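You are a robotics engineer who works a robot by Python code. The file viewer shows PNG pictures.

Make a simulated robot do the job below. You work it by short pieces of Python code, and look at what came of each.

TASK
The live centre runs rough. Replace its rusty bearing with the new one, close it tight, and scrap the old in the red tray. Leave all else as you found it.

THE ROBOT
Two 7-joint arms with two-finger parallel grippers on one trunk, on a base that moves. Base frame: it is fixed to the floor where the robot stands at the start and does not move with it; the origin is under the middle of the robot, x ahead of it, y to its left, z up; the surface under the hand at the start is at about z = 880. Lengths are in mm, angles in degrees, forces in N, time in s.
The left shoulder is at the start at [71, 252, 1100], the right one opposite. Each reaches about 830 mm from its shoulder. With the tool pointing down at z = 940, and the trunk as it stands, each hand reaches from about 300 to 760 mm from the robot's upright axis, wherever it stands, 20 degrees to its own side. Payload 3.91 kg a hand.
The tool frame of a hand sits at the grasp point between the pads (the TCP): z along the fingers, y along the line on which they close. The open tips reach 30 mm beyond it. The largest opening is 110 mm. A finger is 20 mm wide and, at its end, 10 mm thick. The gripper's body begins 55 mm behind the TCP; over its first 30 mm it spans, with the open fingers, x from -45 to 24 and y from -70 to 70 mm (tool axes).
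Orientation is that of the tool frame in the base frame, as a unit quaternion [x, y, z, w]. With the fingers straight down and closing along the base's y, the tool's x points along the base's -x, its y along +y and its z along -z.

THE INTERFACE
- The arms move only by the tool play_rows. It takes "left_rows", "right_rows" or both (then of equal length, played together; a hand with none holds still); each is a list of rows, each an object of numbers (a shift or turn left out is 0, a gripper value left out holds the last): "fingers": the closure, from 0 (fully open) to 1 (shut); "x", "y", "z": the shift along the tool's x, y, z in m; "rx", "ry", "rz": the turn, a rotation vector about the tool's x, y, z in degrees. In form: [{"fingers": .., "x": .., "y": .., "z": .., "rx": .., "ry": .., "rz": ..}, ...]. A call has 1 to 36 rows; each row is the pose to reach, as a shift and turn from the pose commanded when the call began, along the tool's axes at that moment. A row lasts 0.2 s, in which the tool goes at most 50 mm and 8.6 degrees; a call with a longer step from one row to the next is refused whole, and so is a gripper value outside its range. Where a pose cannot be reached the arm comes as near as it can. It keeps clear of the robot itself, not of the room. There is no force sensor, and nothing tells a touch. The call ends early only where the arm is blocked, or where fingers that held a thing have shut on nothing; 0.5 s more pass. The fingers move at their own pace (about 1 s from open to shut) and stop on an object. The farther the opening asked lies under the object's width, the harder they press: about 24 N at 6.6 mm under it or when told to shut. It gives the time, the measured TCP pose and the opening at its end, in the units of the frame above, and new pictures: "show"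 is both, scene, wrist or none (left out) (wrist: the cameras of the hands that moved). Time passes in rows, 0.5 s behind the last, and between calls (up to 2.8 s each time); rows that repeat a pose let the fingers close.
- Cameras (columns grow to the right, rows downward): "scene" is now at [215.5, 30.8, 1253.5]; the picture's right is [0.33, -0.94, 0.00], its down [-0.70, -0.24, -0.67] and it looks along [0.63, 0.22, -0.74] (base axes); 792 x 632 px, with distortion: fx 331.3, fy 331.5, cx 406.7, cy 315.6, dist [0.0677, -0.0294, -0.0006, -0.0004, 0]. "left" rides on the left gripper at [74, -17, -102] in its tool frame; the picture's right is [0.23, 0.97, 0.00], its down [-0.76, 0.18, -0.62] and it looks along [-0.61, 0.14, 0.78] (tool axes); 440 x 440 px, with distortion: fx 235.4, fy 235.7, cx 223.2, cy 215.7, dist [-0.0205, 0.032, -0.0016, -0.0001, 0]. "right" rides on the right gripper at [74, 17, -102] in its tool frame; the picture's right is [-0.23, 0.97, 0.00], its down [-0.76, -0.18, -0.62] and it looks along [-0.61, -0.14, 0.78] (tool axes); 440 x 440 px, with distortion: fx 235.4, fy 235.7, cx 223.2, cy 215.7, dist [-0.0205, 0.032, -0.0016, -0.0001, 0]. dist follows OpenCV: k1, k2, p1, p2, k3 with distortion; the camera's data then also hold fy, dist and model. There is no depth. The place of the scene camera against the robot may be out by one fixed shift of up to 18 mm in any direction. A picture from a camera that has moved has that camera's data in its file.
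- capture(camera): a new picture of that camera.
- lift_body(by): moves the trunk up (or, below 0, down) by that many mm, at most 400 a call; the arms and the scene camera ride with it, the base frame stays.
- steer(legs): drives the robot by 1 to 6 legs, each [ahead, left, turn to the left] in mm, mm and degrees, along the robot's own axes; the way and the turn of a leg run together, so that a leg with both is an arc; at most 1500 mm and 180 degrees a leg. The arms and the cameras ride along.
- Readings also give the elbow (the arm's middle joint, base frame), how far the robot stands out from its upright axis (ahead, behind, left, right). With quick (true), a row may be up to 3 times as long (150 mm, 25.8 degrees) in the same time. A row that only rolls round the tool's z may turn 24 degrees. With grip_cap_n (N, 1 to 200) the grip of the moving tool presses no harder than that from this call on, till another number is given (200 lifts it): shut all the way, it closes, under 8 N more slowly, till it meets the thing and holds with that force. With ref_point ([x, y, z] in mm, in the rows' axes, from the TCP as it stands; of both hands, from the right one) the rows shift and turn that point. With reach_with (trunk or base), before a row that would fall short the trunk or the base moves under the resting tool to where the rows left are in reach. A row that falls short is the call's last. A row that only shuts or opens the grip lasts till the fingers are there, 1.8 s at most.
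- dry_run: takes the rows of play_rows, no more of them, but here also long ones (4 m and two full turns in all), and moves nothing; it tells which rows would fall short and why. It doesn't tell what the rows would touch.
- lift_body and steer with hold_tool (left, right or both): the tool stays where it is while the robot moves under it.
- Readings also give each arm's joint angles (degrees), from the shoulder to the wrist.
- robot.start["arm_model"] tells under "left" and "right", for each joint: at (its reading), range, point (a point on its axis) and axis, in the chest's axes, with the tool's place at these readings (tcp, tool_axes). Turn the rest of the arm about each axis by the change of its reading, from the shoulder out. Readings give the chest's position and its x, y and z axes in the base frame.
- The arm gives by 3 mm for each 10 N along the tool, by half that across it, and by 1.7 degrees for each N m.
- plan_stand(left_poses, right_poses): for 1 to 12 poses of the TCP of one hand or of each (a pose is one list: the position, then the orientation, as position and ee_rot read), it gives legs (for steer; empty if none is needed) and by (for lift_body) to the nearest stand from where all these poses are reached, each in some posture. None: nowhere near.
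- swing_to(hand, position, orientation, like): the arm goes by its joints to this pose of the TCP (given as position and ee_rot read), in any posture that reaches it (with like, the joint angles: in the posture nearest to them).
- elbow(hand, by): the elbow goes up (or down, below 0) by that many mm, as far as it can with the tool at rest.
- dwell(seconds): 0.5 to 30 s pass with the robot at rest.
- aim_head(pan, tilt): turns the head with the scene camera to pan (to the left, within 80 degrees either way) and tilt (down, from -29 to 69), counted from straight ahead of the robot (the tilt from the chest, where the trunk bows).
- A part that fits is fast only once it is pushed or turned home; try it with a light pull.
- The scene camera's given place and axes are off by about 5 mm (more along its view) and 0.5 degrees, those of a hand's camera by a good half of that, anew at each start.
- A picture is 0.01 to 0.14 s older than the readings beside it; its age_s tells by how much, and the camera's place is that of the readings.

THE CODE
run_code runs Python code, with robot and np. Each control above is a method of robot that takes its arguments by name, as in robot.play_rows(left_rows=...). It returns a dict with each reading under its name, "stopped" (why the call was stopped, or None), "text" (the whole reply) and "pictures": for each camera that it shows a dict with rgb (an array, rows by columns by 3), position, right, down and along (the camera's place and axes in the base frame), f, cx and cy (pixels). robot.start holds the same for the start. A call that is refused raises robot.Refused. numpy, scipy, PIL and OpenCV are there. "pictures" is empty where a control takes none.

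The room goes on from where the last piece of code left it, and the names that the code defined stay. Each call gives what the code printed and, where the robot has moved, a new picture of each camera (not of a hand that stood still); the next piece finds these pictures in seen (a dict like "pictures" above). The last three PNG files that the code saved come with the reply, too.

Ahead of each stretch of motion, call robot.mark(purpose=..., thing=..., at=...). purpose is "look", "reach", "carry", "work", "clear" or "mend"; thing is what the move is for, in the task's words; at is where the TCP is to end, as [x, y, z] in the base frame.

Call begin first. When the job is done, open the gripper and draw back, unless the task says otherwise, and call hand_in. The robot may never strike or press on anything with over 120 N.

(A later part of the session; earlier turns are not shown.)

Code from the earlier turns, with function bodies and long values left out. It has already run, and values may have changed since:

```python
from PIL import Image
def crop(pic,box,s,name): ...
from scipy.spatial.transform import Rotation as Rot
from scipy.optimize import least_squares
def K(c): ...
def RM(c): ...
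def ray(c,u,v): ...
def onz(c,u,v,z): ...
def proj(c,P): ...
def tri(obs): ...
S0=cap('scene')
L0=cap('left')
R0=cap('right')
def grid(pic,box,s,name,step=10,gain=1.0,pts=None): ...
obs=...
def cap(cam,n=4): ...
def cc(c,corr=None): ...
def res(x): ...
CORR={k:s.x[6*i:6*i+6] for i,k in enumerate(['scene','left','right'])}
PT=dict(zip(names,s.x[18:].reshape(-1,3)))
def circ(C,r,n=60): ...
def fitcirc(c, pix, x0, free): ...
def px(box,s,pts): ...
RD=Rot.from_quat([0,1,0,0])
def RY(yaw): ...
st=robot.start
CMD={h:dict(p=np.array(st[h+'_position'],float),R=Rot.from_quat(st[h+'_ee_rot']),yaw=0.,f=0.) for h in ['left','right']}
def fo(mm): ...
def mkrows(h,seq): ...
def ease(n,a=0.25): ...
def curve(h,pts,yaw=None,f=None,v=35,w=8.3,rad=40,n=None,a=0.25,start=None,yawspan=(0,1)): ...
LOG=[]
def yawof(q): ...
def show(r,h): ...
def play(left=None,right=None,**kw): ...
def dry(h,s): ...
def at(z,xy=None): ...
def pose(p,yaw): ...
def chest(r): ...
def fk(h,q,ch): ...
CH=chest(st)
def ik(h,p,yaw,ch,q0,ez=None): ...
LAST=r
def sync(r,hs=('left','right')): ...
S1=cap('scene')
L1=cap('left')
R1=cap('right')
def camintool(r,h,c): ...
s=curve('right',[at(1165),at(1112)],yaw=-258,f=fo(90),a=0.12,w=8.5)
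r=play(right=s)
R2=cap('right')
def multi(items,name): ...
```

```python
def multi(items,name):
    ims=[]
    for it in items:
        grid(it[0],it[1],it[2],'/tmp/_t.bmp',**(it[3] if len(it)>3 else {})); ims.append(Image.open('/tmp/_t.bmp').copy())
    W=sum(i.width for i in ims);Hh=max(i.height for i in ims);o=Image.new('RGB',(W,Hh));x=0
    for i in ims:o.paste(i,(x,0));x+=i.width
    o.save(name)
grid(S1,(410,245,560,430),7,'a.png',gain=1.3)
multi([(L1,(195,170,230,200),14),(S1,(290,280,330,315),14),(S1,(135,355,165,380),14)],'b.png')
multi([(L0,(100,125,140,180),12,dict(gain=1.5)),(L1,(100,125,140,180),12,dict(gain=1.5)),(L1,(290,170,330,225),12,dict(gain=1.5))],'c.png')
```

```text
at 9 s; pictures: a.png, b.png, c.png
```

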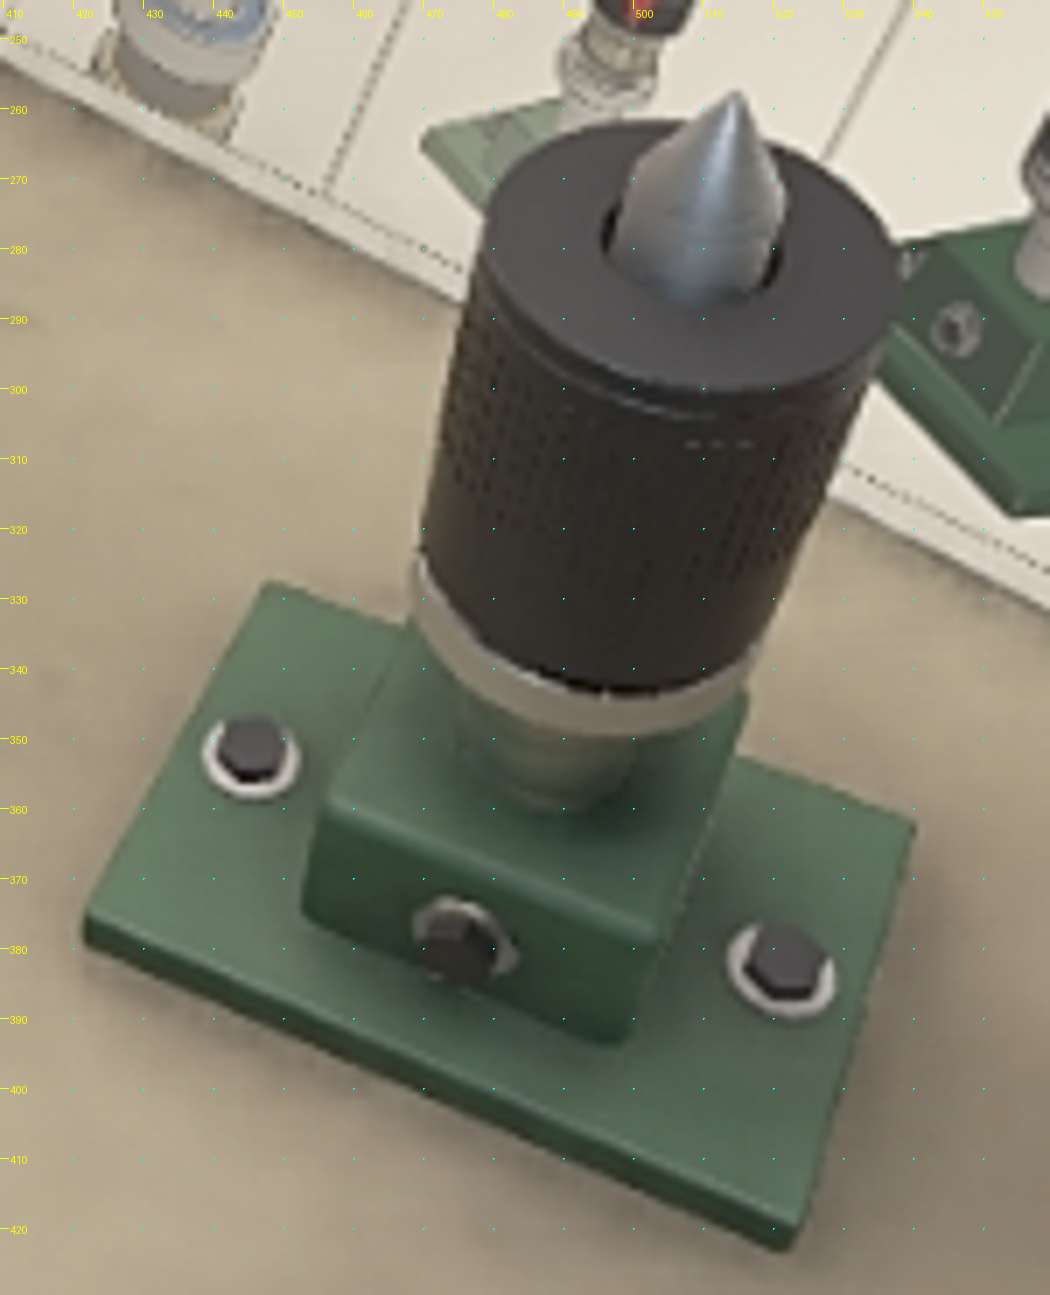

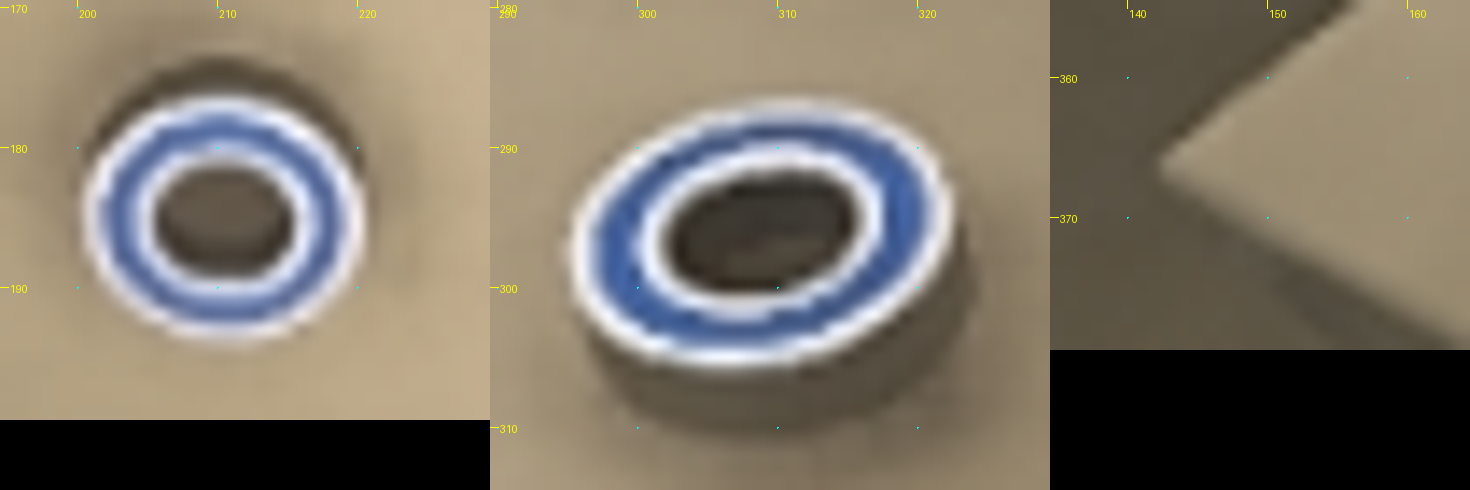

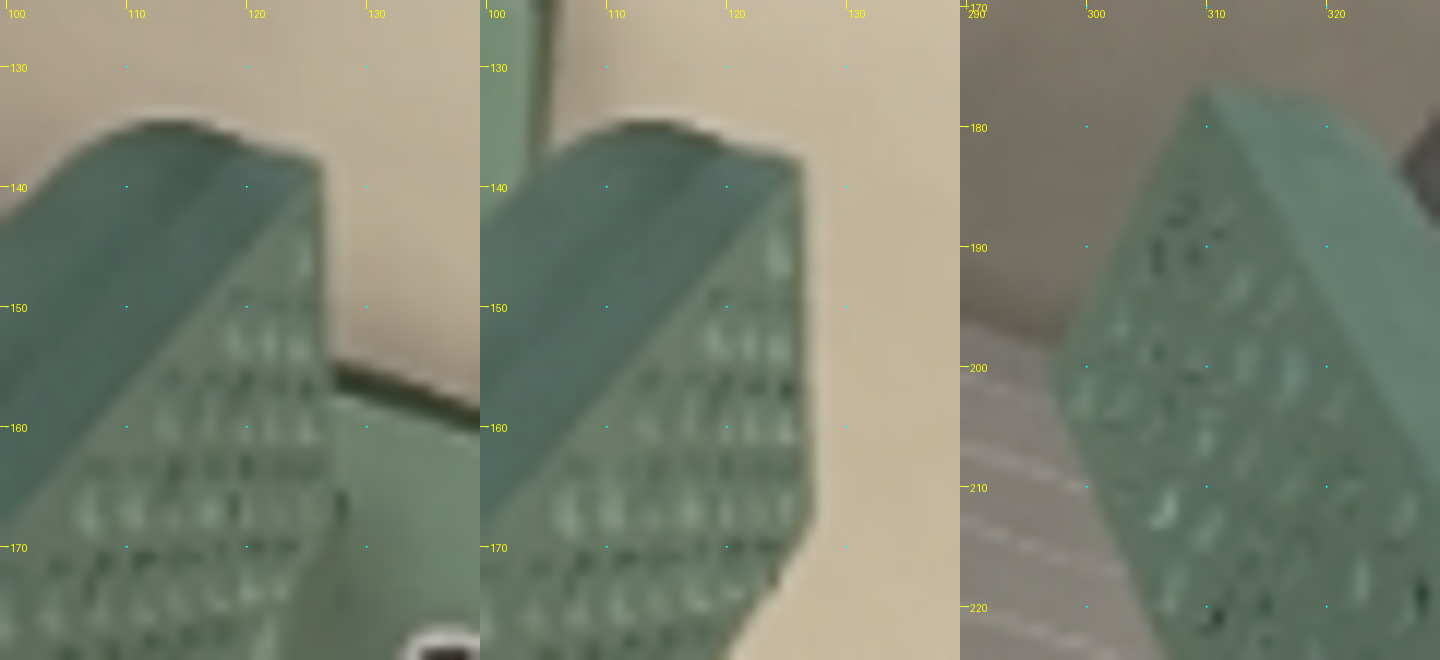

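```python
MP={'left':np.array([74,-17,-102.]),'right':np.array([74,17,-102.])}
MR={}
MR['left']=RD.inv().as_matrix()@RM(L0); 
MR['right']=Rot.from_quat(st['right_ee_rot']).inv().as_matrix()@RM(R0)
print(np.round(MR['left'].T*1000),np.round(MR['right'].T*1000),np.round((RY(-258).inv().as_matrix()@RM(R2)).T*1000))
def toolcam(h,p=np.zeros(3),R_=np.eye(3),base=None):
    c=dict(base if base is not None else (L0 if h=='left' else R0)); c['position']=p+R_@MP[h]; c['right'],c['down'],c['along']=(R_@MR[h]).T; return c
def smooth(c,*ps):
    # average the camera's own place with those derived from TCP places
    h=c['name'];R_=RM(c)@MR[h].T; c.setdefault('raw',np.array(c['position']))
    c['position']=np.mean([c['raw']]+[np.array(p)+R_@MP[h] for p in ps],0)
smooth(L0,st['left_position']);smooth(R0,st['right_position']);smooth(L1,LAST['left_position']);smooth(R1,LAST['right_position']);smooth(R2,LOG[-1][0]['right_position'],CMD['right']['p'])
VIEWS=dict(S0=S0,S1=S1,L0=L0,L1=L1,R0=R0,R1=R1,R2=R2)
for k,c in VIEWS.items(): c['id']=k
obs['plateFL']+=[(S1,421.3,374.5),(L1,104.7,124.7),(R1,348.5,80)]
obs['plateFR']+=[(S1,524,419.3),(L1,18.7,93.8),(R1,265.5,88.3),(R2,266.3,48.5)]
obs['plateBL']+=[(S1,447.7,327.2)]
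obs['plateBR']+=[(S1,540.8,362),(R1,264,143),(R2,186.5,35.7)]
obs['boltL']+=[(S1,445.7,350.5),(R1,334.7,111.7)]
obs['boltR']+=[(S1,522,380.7),(R1,274,117.8),(R2,225.3,58.5)]
obs['tip']+=[(S1,514.7,257.3),(R2,218,171.3)]
obs['bear']+=[(S1,308.8,296),(L1,210.5,185.2),(R2,201.4,252.9)]
obs['tabFL']+=[(S1,141.9,366.3)]
obs['hole']+=[(R1,154,202)]
FING=[('right',89.8,-1,1,153,181),('right',89.8,-1,-1,164.3,204.3),('right',89.8,1,1,299.3,149.7),('right',89.8,1,-1,300,178),
('right',110,-1,1,138.8,184),('right',110,-1,-1,151.3,206.8),('right',110,1,1,316.3,145.7),('right',110,1,-1,316.2,174.8),
('left',110,-1,1,126.3,137.8),('left',110,-1,-1,127.4,167.5),('left',110,1,1,309.3,176.6),('left',110,1,-1,296.7,200.3)]
# circles about the axis: name -> (z,r) start, observations
CIRC={'captop':[(1045,27.3),[(R2,u,v) for u,v in px((130,70),6,[(321,495),(335,575),(400,655),(535,695),(660,660),(725,585),(746,495),(530,292),(420,322),(650,328)])]
 +[(S1,u,v) for u,v in px((410,245),7,[(480,228),(510,170),(570,132),(655,119),(810,160),(880,218),(903,280),(860,358),(735,392),(600,360),(510,295)])]
 +[(S0,u,v) for u,v in px((370,195),8,[(390,297),(420,232),(480,197),(700,205),(760,247),(784,305),(740,378),(600,413),(460,382)])]
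 +[(R1,u,v) for u,v in px((255,70),7,[(1470-840,407),(1560-840,442),(1592-840,515),(1565-840,605),(1360-840,442)])]]}
def projf(c,P):
    q=(np.atleast_2d(P)-c['position'])@np.array([c['right'],c['down'],c['along']]).T
    x=q[:,0]/q[:,2];y=q[:,1]/q[:,2];k1,k2,p1,p2,_=c['dist'];r2=x*x+y*y;g=1+k1*r2+k2*r2*r2
    return np.c_[c['f']*(x*g+2*p1*x*y+p2*(r2+2*x*x))+c['cx'],c['fy']*(y*g+p1*(r2+2*y*y)+2*p2*x*y)+c['cy']]
def bundle():
    global CORR,PT,VC,CI
    names=list(obs);vn=list(VIEWS);cn=list(CIRC)
    nd={k:[(c['id'],RM(c).T@ray(c,u,v)[1]) for c,u,v in CIRC[k][1]] for k in cn}
    def unpack(x):
        corr={k:x[6*i:6*i+6] for i,k in enumerate(['scene','left','right'])};i=18
        P=dict(zip(names,x[i:i+3*len(names)].reshape(-1,3)));i+=3*len(names)
        V=dict(zip(vn,x[i:i+6*len(vn)].reshape(-1,6)));i+=6*len(vn)
        C=dict(zip(cn,x[i:i+2*len(cn)].reshape(-1,2)));i+=2*len(cn)
        cams={k:cc(VIEWS[k],{VIEWS[k]['name']:corr[VIEWS[k]['name']]+V[k]}) for k in vn}
        return corr,P,V,C,x[i:],cams
    def res(x):
        corr,P,V,C,F,cams=unpack(x);r=[]
        for k in names:
            for c,u,v in obs[k]: r+=list((projf(cams[c['id']],P[k])[0]-[u,v])/0.4)
        tc={h:cc(toolcam(h),corr) for h in MP}
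        for h,o,sy,sx,u,v in FING: r+=list((projf(tc[h],[sx*F[0],sy*(o/2+F[1]),F[2]])[0]-[u,v])/0.4)
        r+=[(F[0]-10)/1,F[1]/.5,(F[2]-30)/.7]
        for k in cn:
            for i,n in nd[k]:
                c=cams[i];d=np.array([c['right'],c['down'],c['along']]).T@n;t=(C[k][0]-c['position'][2])/d[2]
                r.append((np.hypot(*(c['position']+t*d-P['tip'])[:2])-C[k][1])/(0.6*t/c['f']))
        r+=list(corr['scene']/[10,10,10,.5,.5,.5])
        for k in ['left','right']: r+=list(corr[k]/[2,2,2.5,.25,.25,.25])
        for k in vn: r+=list(V[k]/([.7,.7,.7,.1,.1,.1] if k[0]=='S' else [.5,.5,.5,.07,.07,.07]))
        zs=[P[k][2] for k in ['plateFL','plateFR','plateBL','plateBR']]
        r+=list((np.array(zs)-np.mean(zs))/0.2); r.append((P['boltL'][2]-P['boltR'][2])/.2)
        r.append((P['tabFL'][2]-P['sheetBR'][2])/1.5)
        ctr=np.mean([P[k] for k in ['plateFL','plateFR','plateBL','plateBR']],0)
        r+=list((ctr-P['tip'])[:2]/0.4)
        return np.array(r)
    x0=np.r_[CORR['scene'],CORR['left'],CORR['right'],np.concatenate([PT[k] if k in PT else tri([(cc(c),u,v) for c,u,v in obs[k]])[0] for k in names]),np.zeros(6*len(vn)),np.concatenate([CIRC[k][0] for k in cn]),[10,0,30]]
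    s=least_squares(res,x0,loss='soft_l1');print('cost',s.cost,len(s.fun)-len(x0))
    sd=np.sqrt(np.diag(np.linalg.inv(s.jac.T@s.jac)))
    CORR,PT,V,CI,F,VC=unpack(s.x);print(CORR,CI,F)
    for k,d in zip(names,sd[18:18+3*len(names)].reshape(-1,3)): print(k,PT[k],d)
    print(V)
bundle()
```

```text
[[ 228.  974.   -1.]
 [-762.  177. -623.]
 [-607.  143.  782.]] [[-224.  975.    0.]
 [-764. -176. -621.]
 [-605. -139.  784.]] [[-226.  974.    0.]
 [-761. -176. -625.]
 [-609. -141.  781.]]
cost 28.996985884009344 130
{'scene': array([13.66, -8.68,  5.86, -0.13,  0.24,  0.47]), 'left': array([ 1.36,  4.32,  3.22, -0.01,  0.1 ,  0.38]), 'right': array([-2.65,  0.49, -0.49, -0.12,  0.22,  0.16])} {'captop': array([1042.18,   27.43])} [ 9.59  1.29 30.09]
plateFL [509.2  156.25 890.67] [0.67 0.75 1.71]
plateFR [490.48  28.91 890.82] [0.61 0.62 1.71]
plateBL [596.18 143.52 890.71] [0.98 0.83 1.71]
plateBR [578.05  16.21 890.74] [0.75 0.72 1.72]
boltL [549.52 135.44 898.81] [0.89 0.76 1.77]
boltR [535.88  36.77 898.78] [0.71 0.65 1.77]
tip [ 543.75   86.09 1068.73] [0.53 0.62 1.27]
bear [587.81 362.42 891.7 ] [1.2 1.3 2. ]
sheetBR [ 599.98 -128.21  880.63] [2.15 1.23 2.67]
hole [ 641.39 -221.37  913.09] [2.44 1.86 2.98]
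tabFL [412.53 507.7  880.02] [1.38 2.6  2.67]
blk1 [ 665.98 -205.98  910.67] [3.36 1.94 3.4 ]
blk2 [ 659.44 -244.64  911.96] [3.58 2.42 3.61]
scr1 [ 646.05 -189.25  884.5 ] [3.28 1.9  3.67]
scr2 [ 634.35 -252.3   886.61] [3.26 2.42 3.71]
{'S0': array([-0.12, -0.19,  0.12,  0.  ,  0.  ,  0.01]), 'S1': array([ 0.16,  0.15, -0.1 , -0.01,  0.01,  0.  ]), 'L0': array([ 0.04,  0.05,  0.02, -0.01,  0.01, -0.  ]), 'L1': array([ 0.02, -0.21, -0.05,  0.03,  0.  ,  0.02]), 'R0': array([-0.04, -0.14, -0.16,  0.03,  0.01, -0.  ]), 'R1': array([ 0.1 ,  0.17,  0.25, -0.06,  0.01,  0.03]), 'R2': array([-0.04,  0.02, -0.12,  0.01,  0.  , -0.02])}
at 9 s; pictures: none, as the robot has not moved
```

```python
AX=PT['tip'][:2].copy()
AXR=AX-(R2['position']-CMD['right']['p']-CMD['right']['R'].apply(MP['right']))[:2];print(AXR)
r=play(right=curve('right',[at(1085,AXR),at(1031,AXR)],f=fo(70),v=20))
R3=cap('right');S3=cap('scene');L3=cap('left');print(camintool(r,'right',R3))
def cmdcam(c,h=None):
    h=c['name'];return cc(toolcam(h,CMD[h]['p'],CMD[h]['R'].as_matrix(),c))
R3c=cmdcam(R3)
grid(R3,(130,100,330,300),6,'a.png',pts=proj(R3c,np.r_[[at(1069.8,AXR)],circ(at(1043.3,AXR),27.4)]),gain=1.3)
```

```text
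[544.39  86.43]
right t 10.6 pos [ 544.8   86.3 1029.9] err [ 0.41 -0.13 -1.1 ] yaw 102.25 (cmd -258.0) tilt [0.07 0.09] open 70.2 
   J [150.9, 8.4, -109.4, 87.8, -58.1, 78.7, 148.9] elbow [423.3, -190.3, 1264.0] stopped None
[  73.18   18.52 -102.42]
at 11 s; pictures: scene, right, a.png
```

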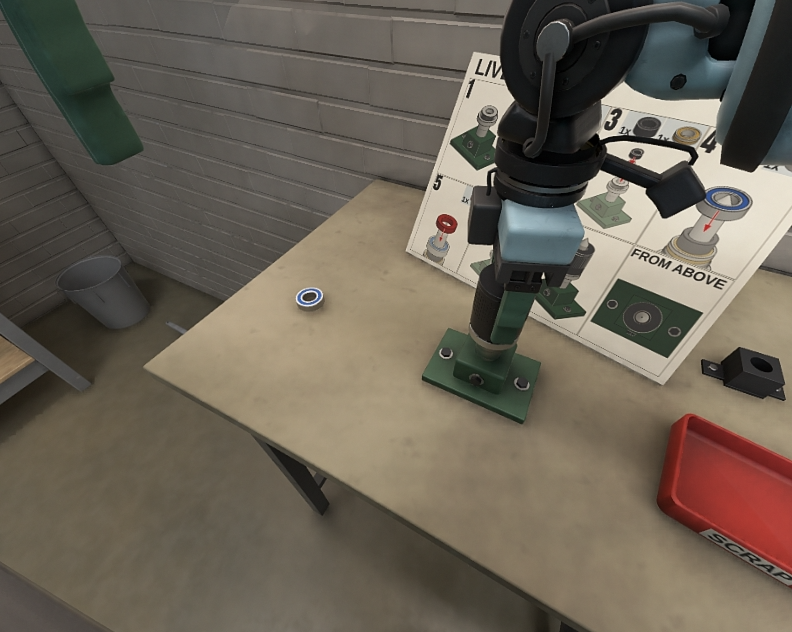

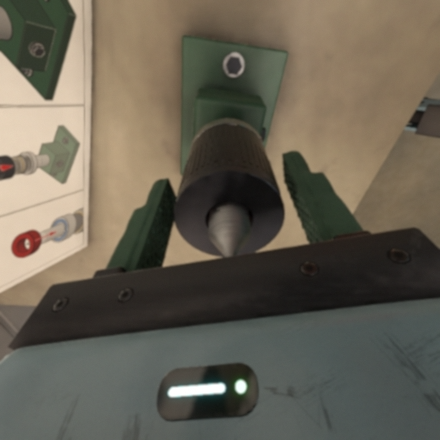

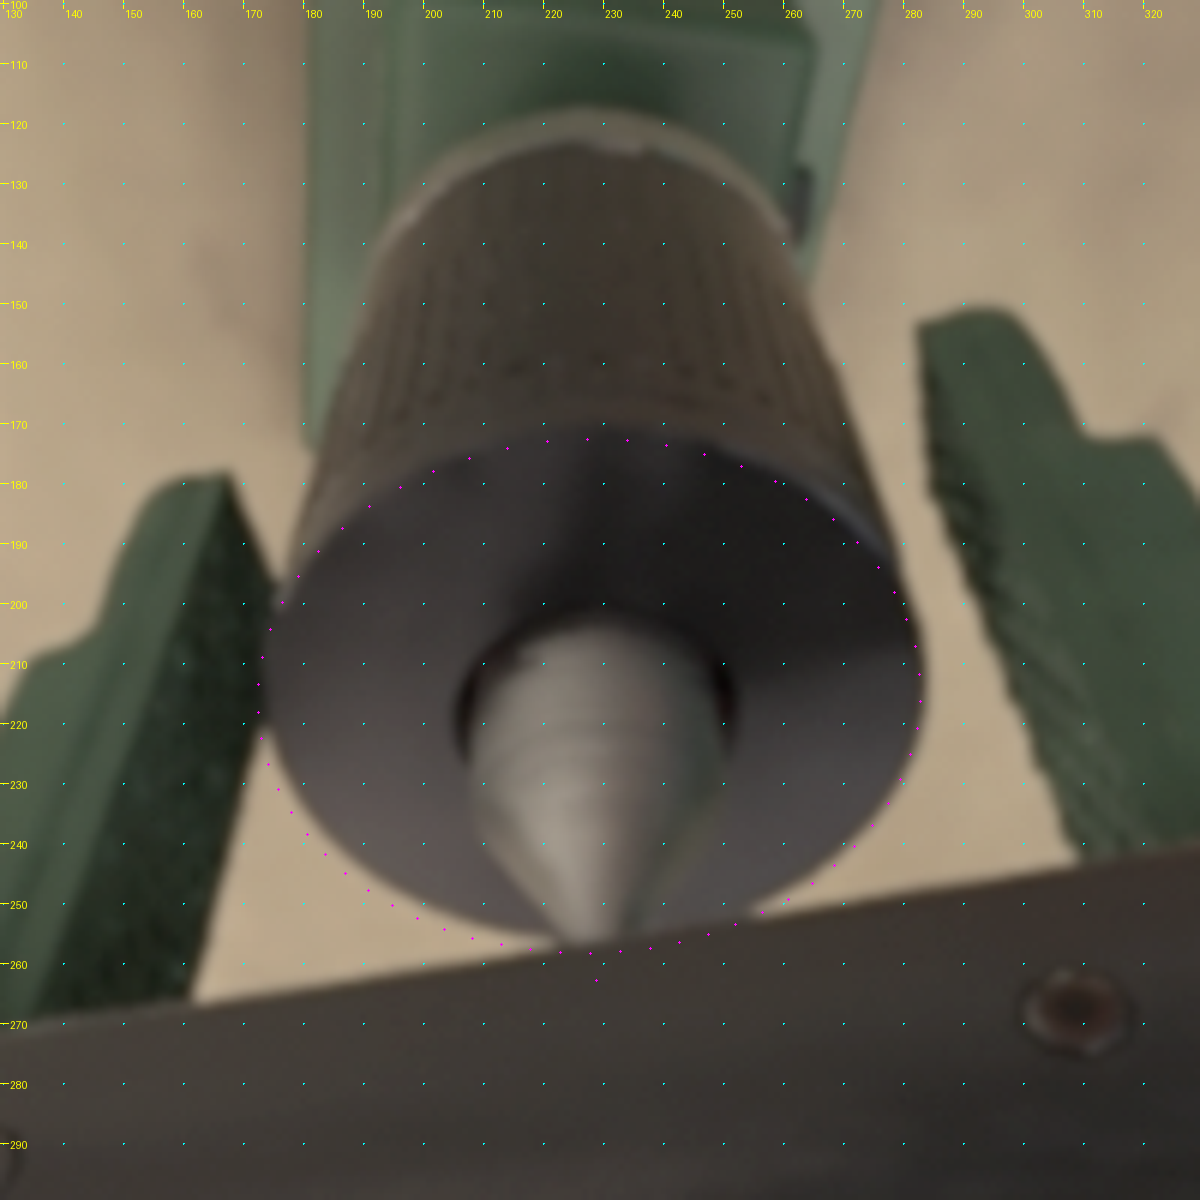

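```python
robot.mark(purpose='work',thing='cap of the live centre (unscrew)',at=list(at(1031,AXR)))
r=play(right=[(at(1031,AXR),-258,1.0)])
R4=cmdcam(cap('right'));S4=cap('scene');L4=cap('left')
r=play(right=curve('right',[at(1031.7,AXR)],yaw=-168,w=15))
R5=cmdcam(cap('right'));S5=cap('scene');L5=cap('left')
multi([(R4,(150,105,310,270),5,dict(gain=1.6)),(R5,(150,105,310,270),5,dict(gain=1.6))],'a.png')
multi([(S4,(450,270,550,370),8,dict(gain=1.6)),(S5,(450,270,550,370),8,dict(gain=1.6))],'b.png')
```

```text
right t 11.5 pos [ 543.5   86.1 1029.1] err [-0.89 -0.33 -1.9 ] yaw 102.18 (cmd -258.0) tilt [0.07 0.09] open 54.6 
   J [150.8, 8.4, -109.4, 87.9, -58.0, 78.8, 148.9] elbow [423.3, -190.3, 1264.0] stopped None
right t 13.4 pos [ 543.4   86.6 1029.1] err [-0.99  0.17 -2.6 ] yaw -168.18 (cmd -168.0) tilt [0.11 0.01] open 54.6 
   J [142.0, 10.6, -97.9, 88.2, -68.0, 87.4, 63.7] elbow [440.2, -207.2, 1221.1] stopped None
at 13 s; pictures: scene, right, a.png, b.png
```

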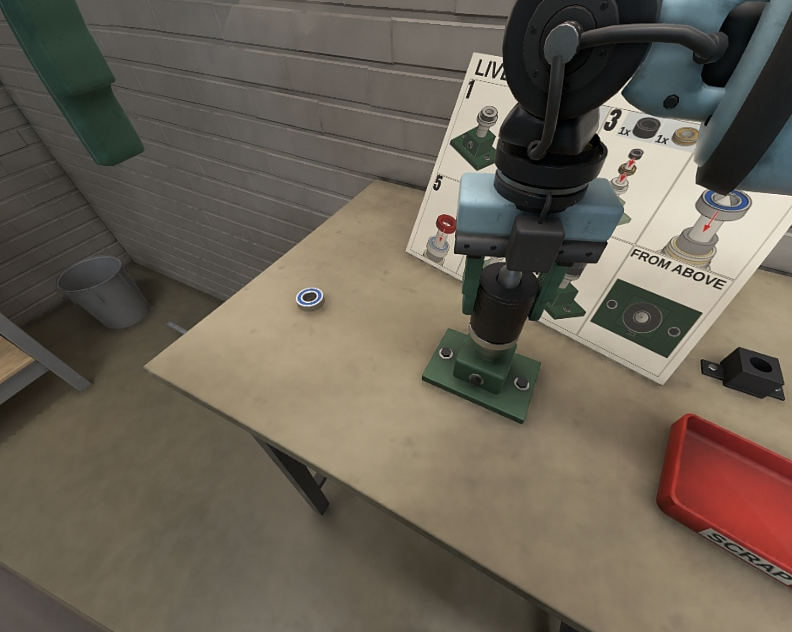

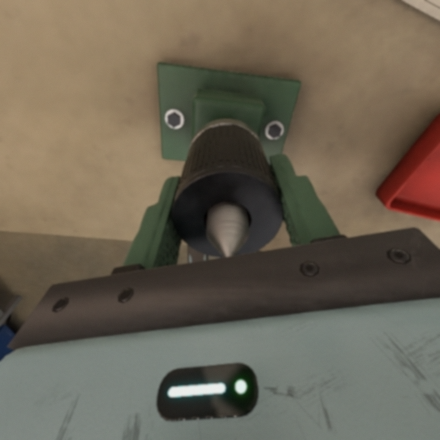

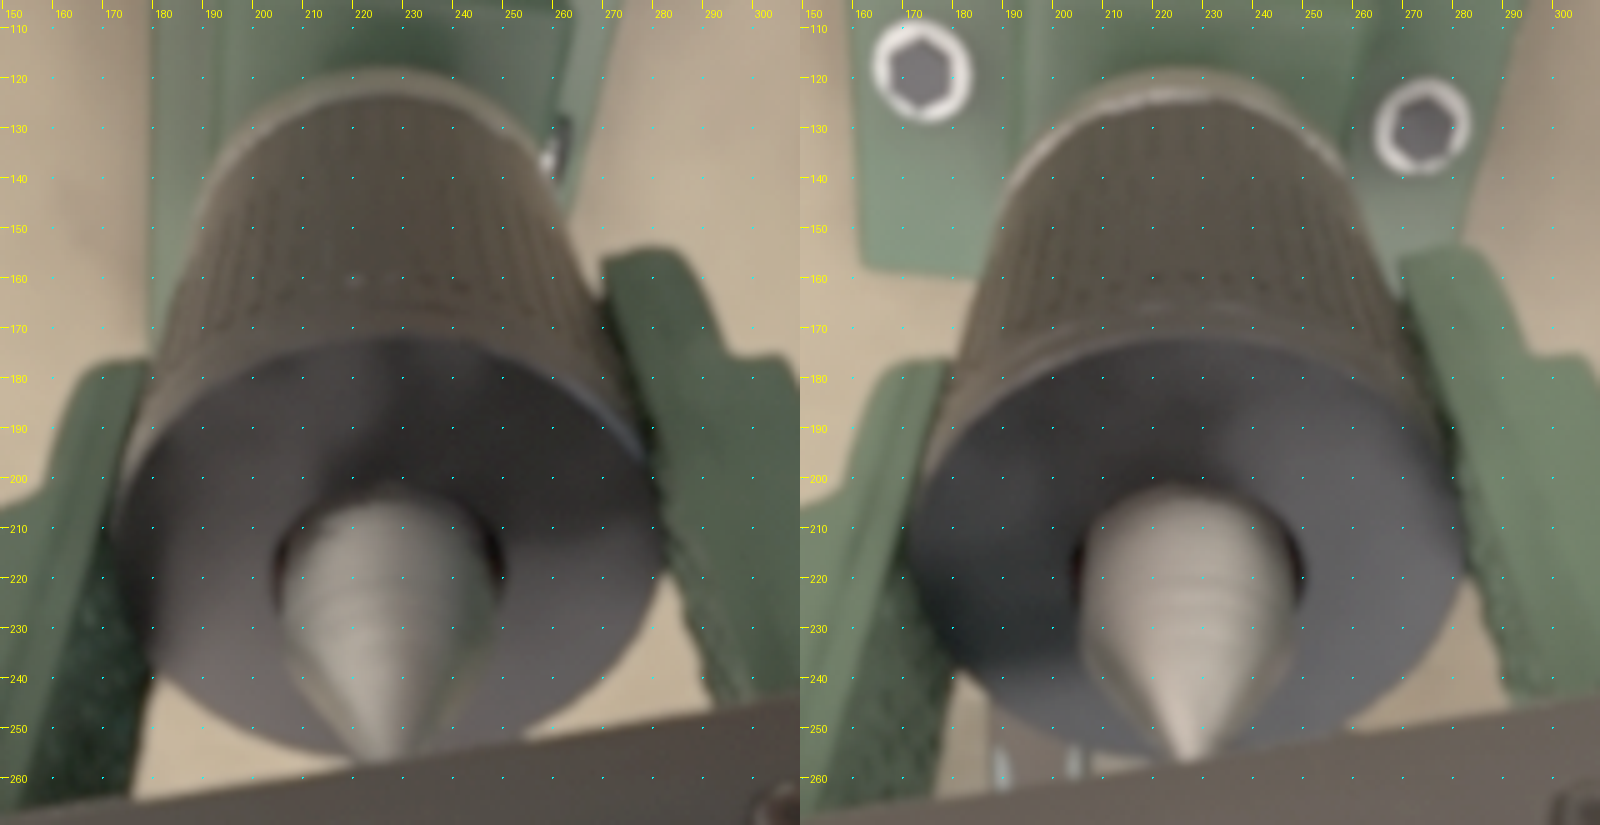

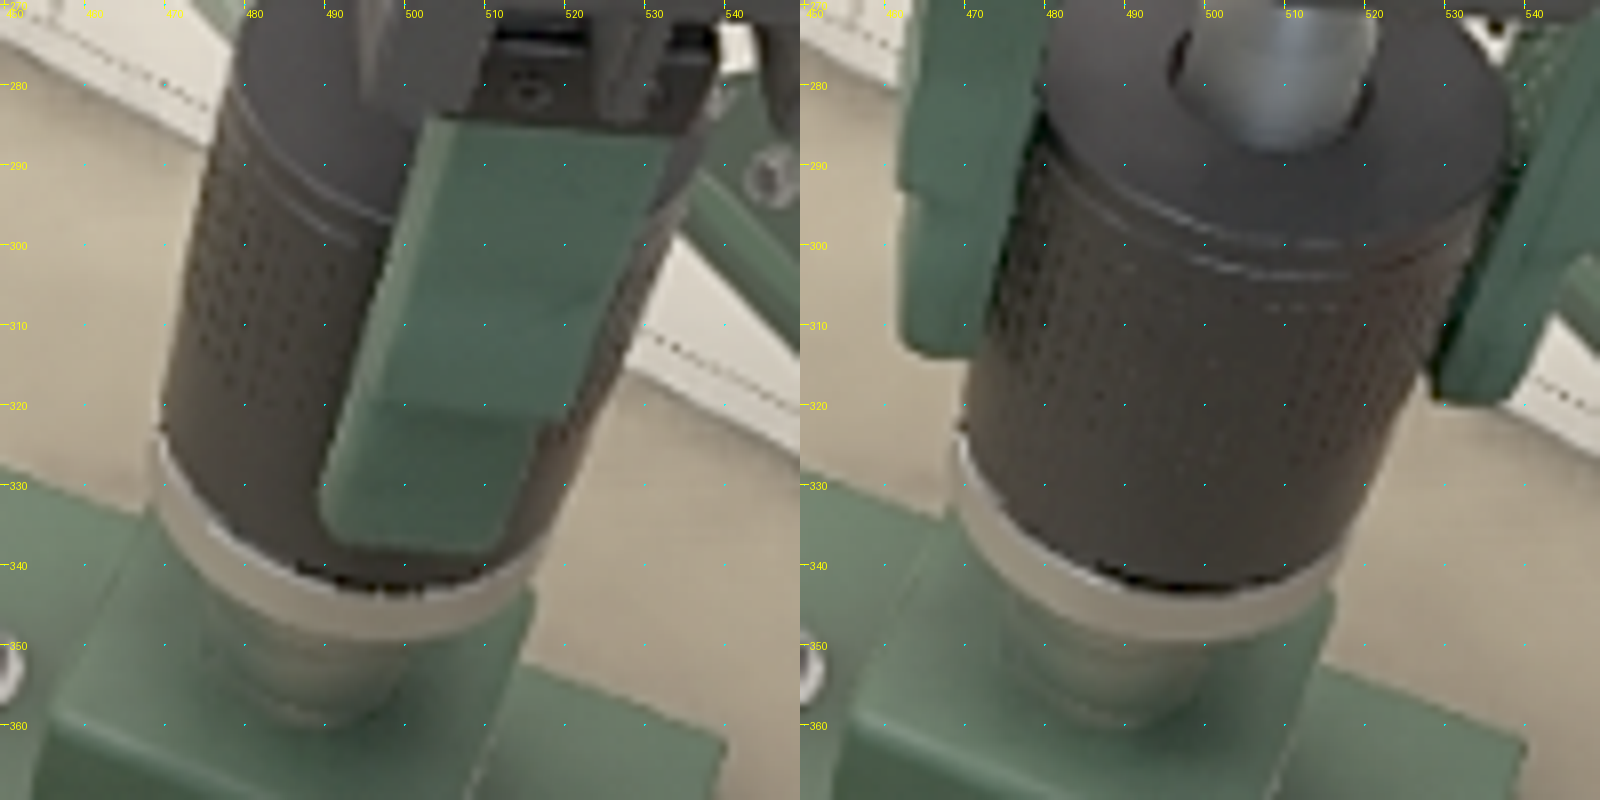

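```python
s=curve('right',[at(1034.5,AXR)],yaw=58,w=20)
try:
    r=play(right=s)
except robot.Refused as e: print(e)
R6=cmdcam(cap('right'));S6=cap('scene');L6=cap('left')
CH1=(np.mean([l[0]['chest position'] for l in LOG],0),CH[1]);print(CH1[0])
for l in LOG: print(fk('right',l[0]['right_joint angles'],CH1)[0]-l[1]['right']['p'],l[0]['chest position'])
multi([(R5,(150,105,310,270),5,dict(gain=1.6)),(R6,(150,105,310,270),5,dict(gain=1.6))],'a.png')
multi([(S5,(450,270,550,370),8,dict(gain=1.6)),(S6,(450,270,550,370),8,dict(gain=1.6))],'b.png')
multi([(L4,(0,125,70,200),8,dict(gain=1.6)),(L5,(0,125,70,200),8,dict(gain=1.6)),(L6,(0,125,70,200),8,dict(gain=1.6))],'c.png')
```

```text
right t 16.7 pos [ 543.9   85.7 1030.1] err [-0.49 -0.73 -4.4 ] yaw 58.05 (cmd 58.0) tilt [0. 0.] open 54.6 
   J [129.1, 10.4, -81.1, 87.8, -81.0, 100.7, -158.9] elbow [461.2, -200.7, 1161.4] stopped None
[ 112.7    78.56 1110.42]
[-0.08 -1.82 -0.64] [112.5, 78.2, 1110.3]
[ 0.51 -0.87 -0.32] [112.5, 78.2, 1110.3]
[-0.57 -1.08 -1.34] [112.7, 78.7, 1110.2]
[-1.44 -1.42 -2.13] [112.7, 78.8, 1110.6]
[-0.26 -0.79 -3.13] [113.1, 78.9, 1110.7]
at 17 s; pictures: scene, right, a.png, b.png, c.png
```

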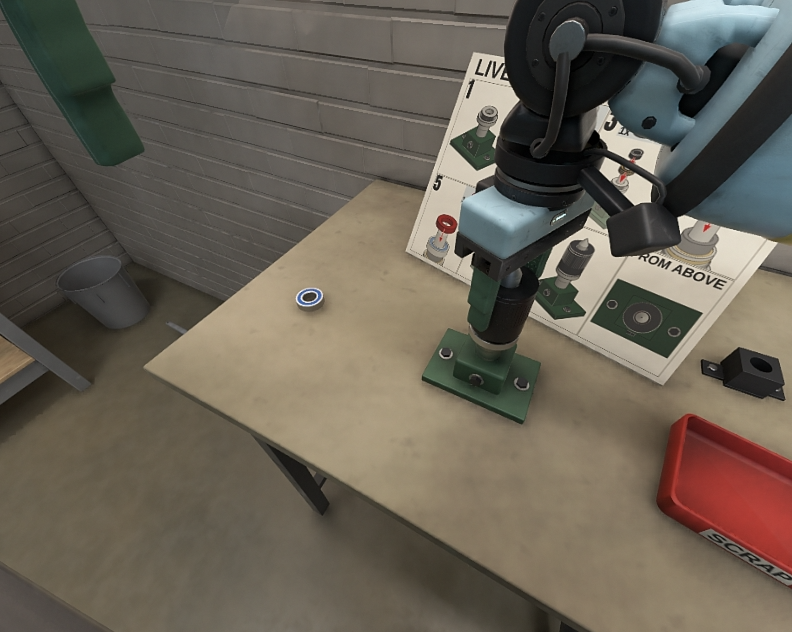

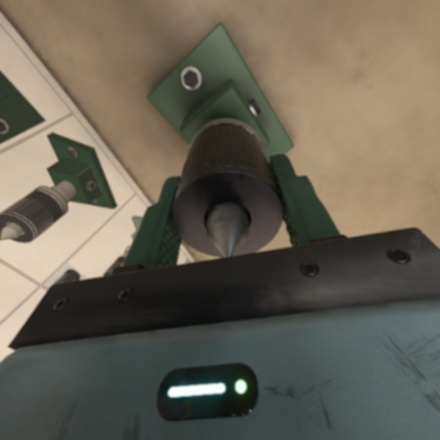

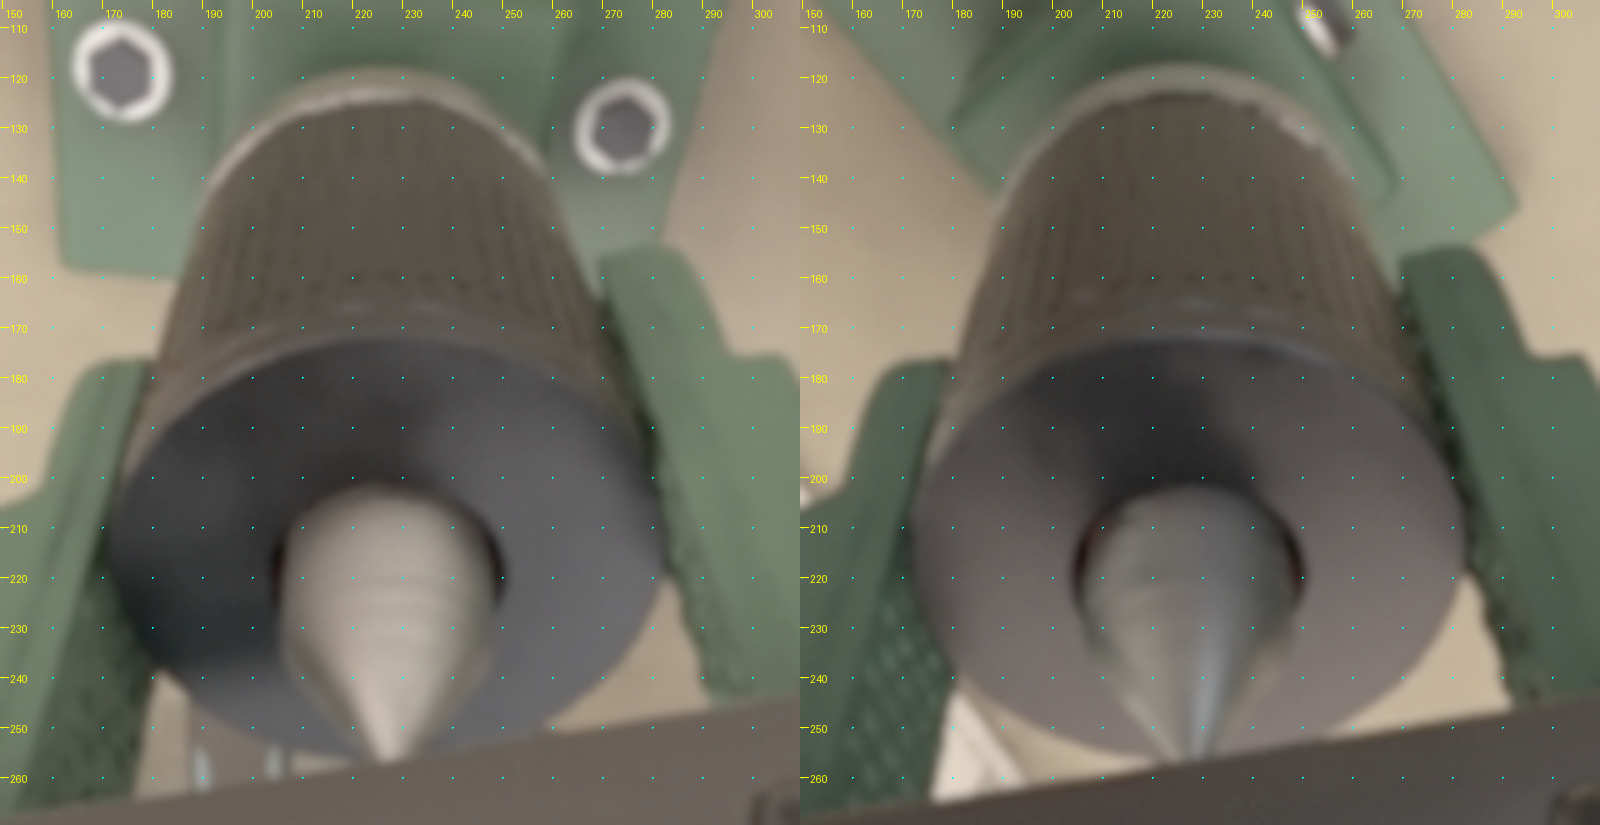

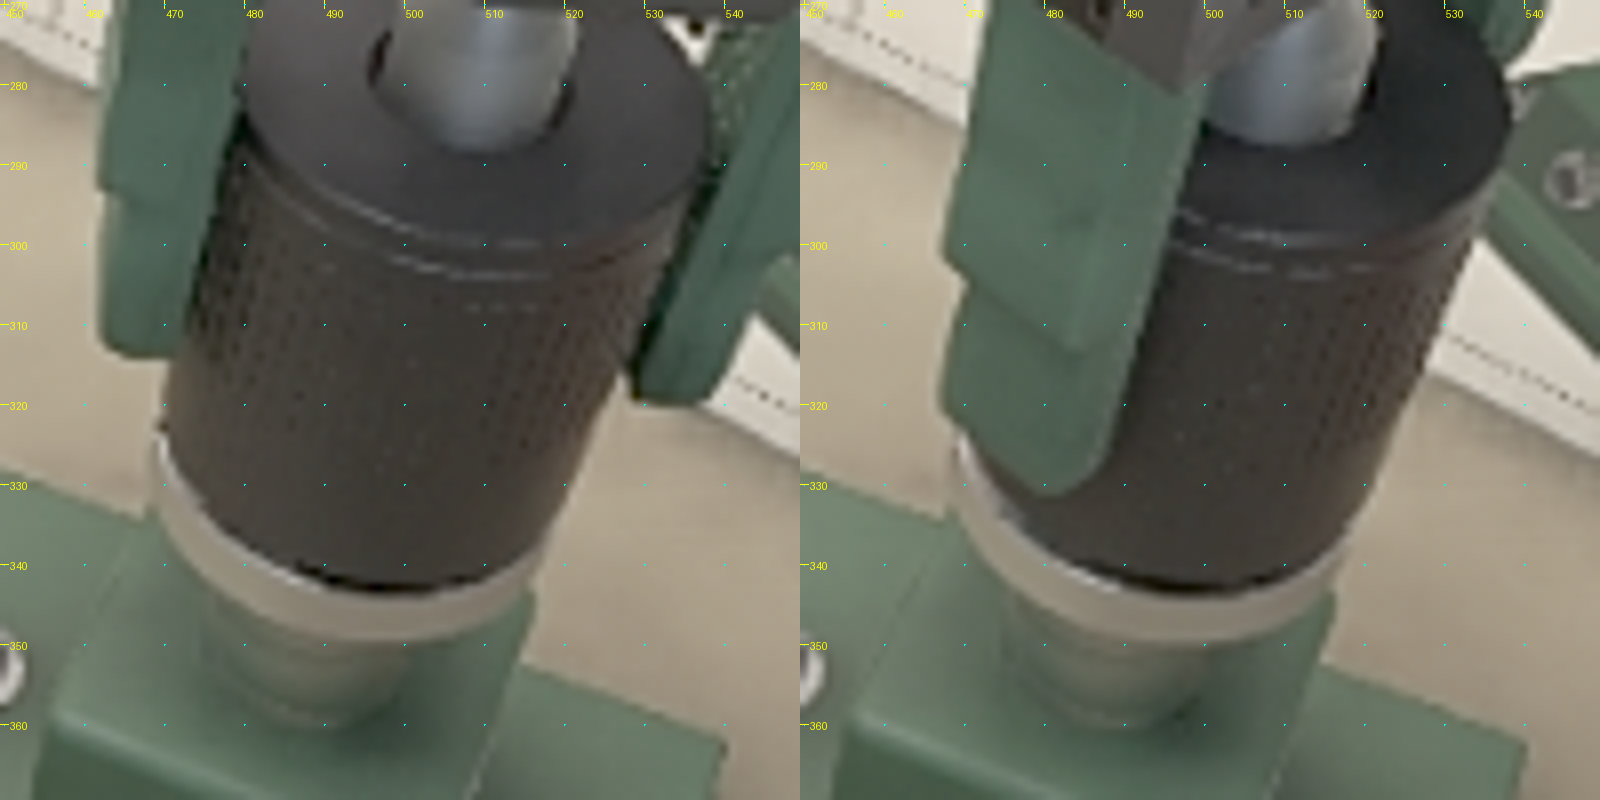

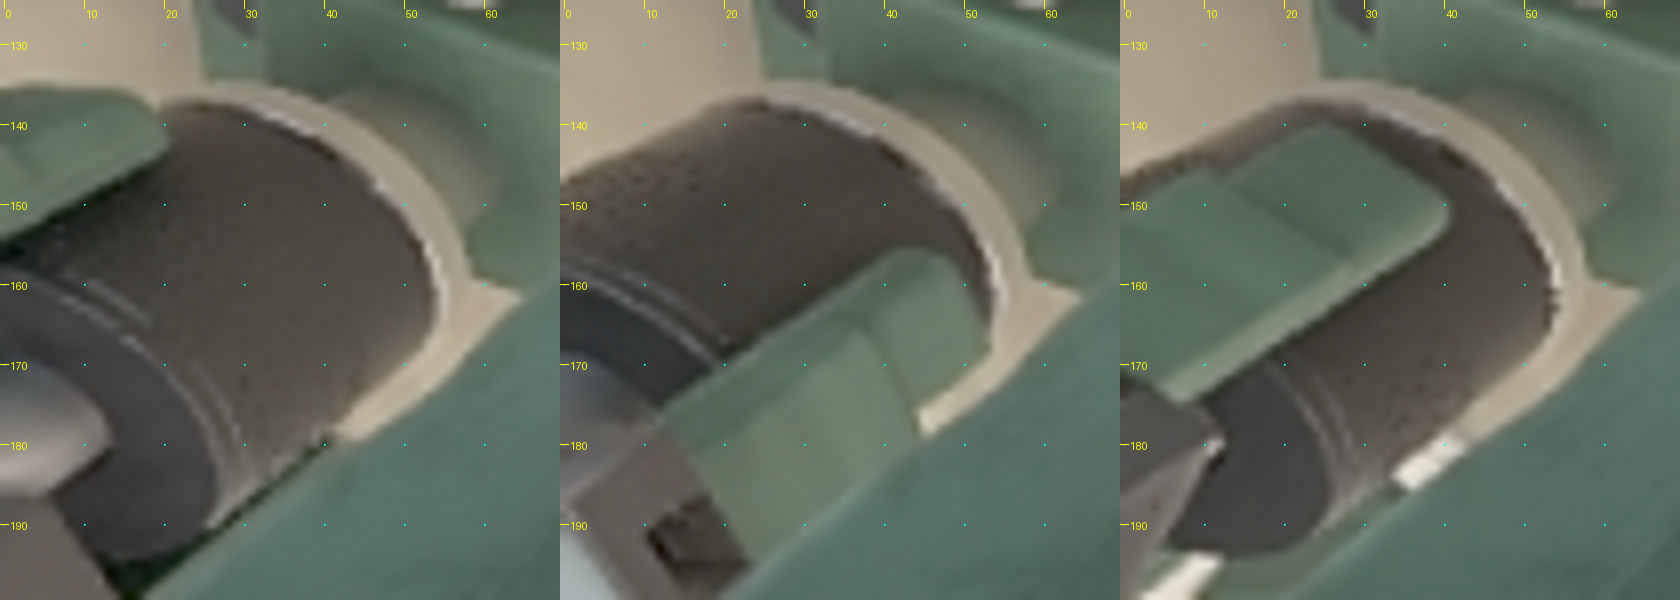

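```python
def rewind(yaw,z,o=68):
    c=CMD['right']
    s=[(at(z,AXR),c['yaw'],None),(at(z,AXR),c['yaw'],fo(o))]
    s+=curve('right',[at(z,AXR)],yaw=yaw,w=23,a=0.15,start=(at(z,AXR),c['yaw'],0))
    s+=[(at(z,AXR),yaw,None),(at(z,AXR),yaw,1.0)]
    return play(right=s)
r=rewind(-262,1032)
R7=cmdcam(cap('right'));S7=cap('scene')
r=play(right=curve('right',[at(1035.5,AXR)],yaw=58,w=22,a=.15))
R8=cmdcam(cap('right'));S8=cap('scene');L8=cap('left')
multi([(R7,(150,105,310,270),5,dict(gain=1.6)),(R8,(150,105,310,270),5,dict(gain=1.6))],'a.png')
multi([(S6,(450,270,550,370),8,dict(gain=1.6)),(S8,(450,270,550,370),8,dict(gain=1.6))],'b.png')
```

```text
right t 22.0 pos [ 543.5   85.6 1030.3] err [-0.89 -0.83 -1.7 ] yaw 98.19 (cmd -262.0) tilt [0.16 0.01] open 54.6 
   J [150.6, 8.6, -108.8, 87.9, -58.5, 79.3, 153.2] elbow [421.5, -192.8, 1263.7] stopped None
right t 25.8 pos [ 544.6   85.9 1032.8] err [ 0.21 -0.53 -2.7 ] yaw 58.41 (cmd 58.0) tilt [-0.04 -0.16] open 54.6 
   J [128.9, 10.3, -80.9, 87.7, -81.2, 101.2, -159.3] elbow [459.3, -204.7, 1158.2] stopped None
at 26 s; pictures: scene, a.png, b.png
```

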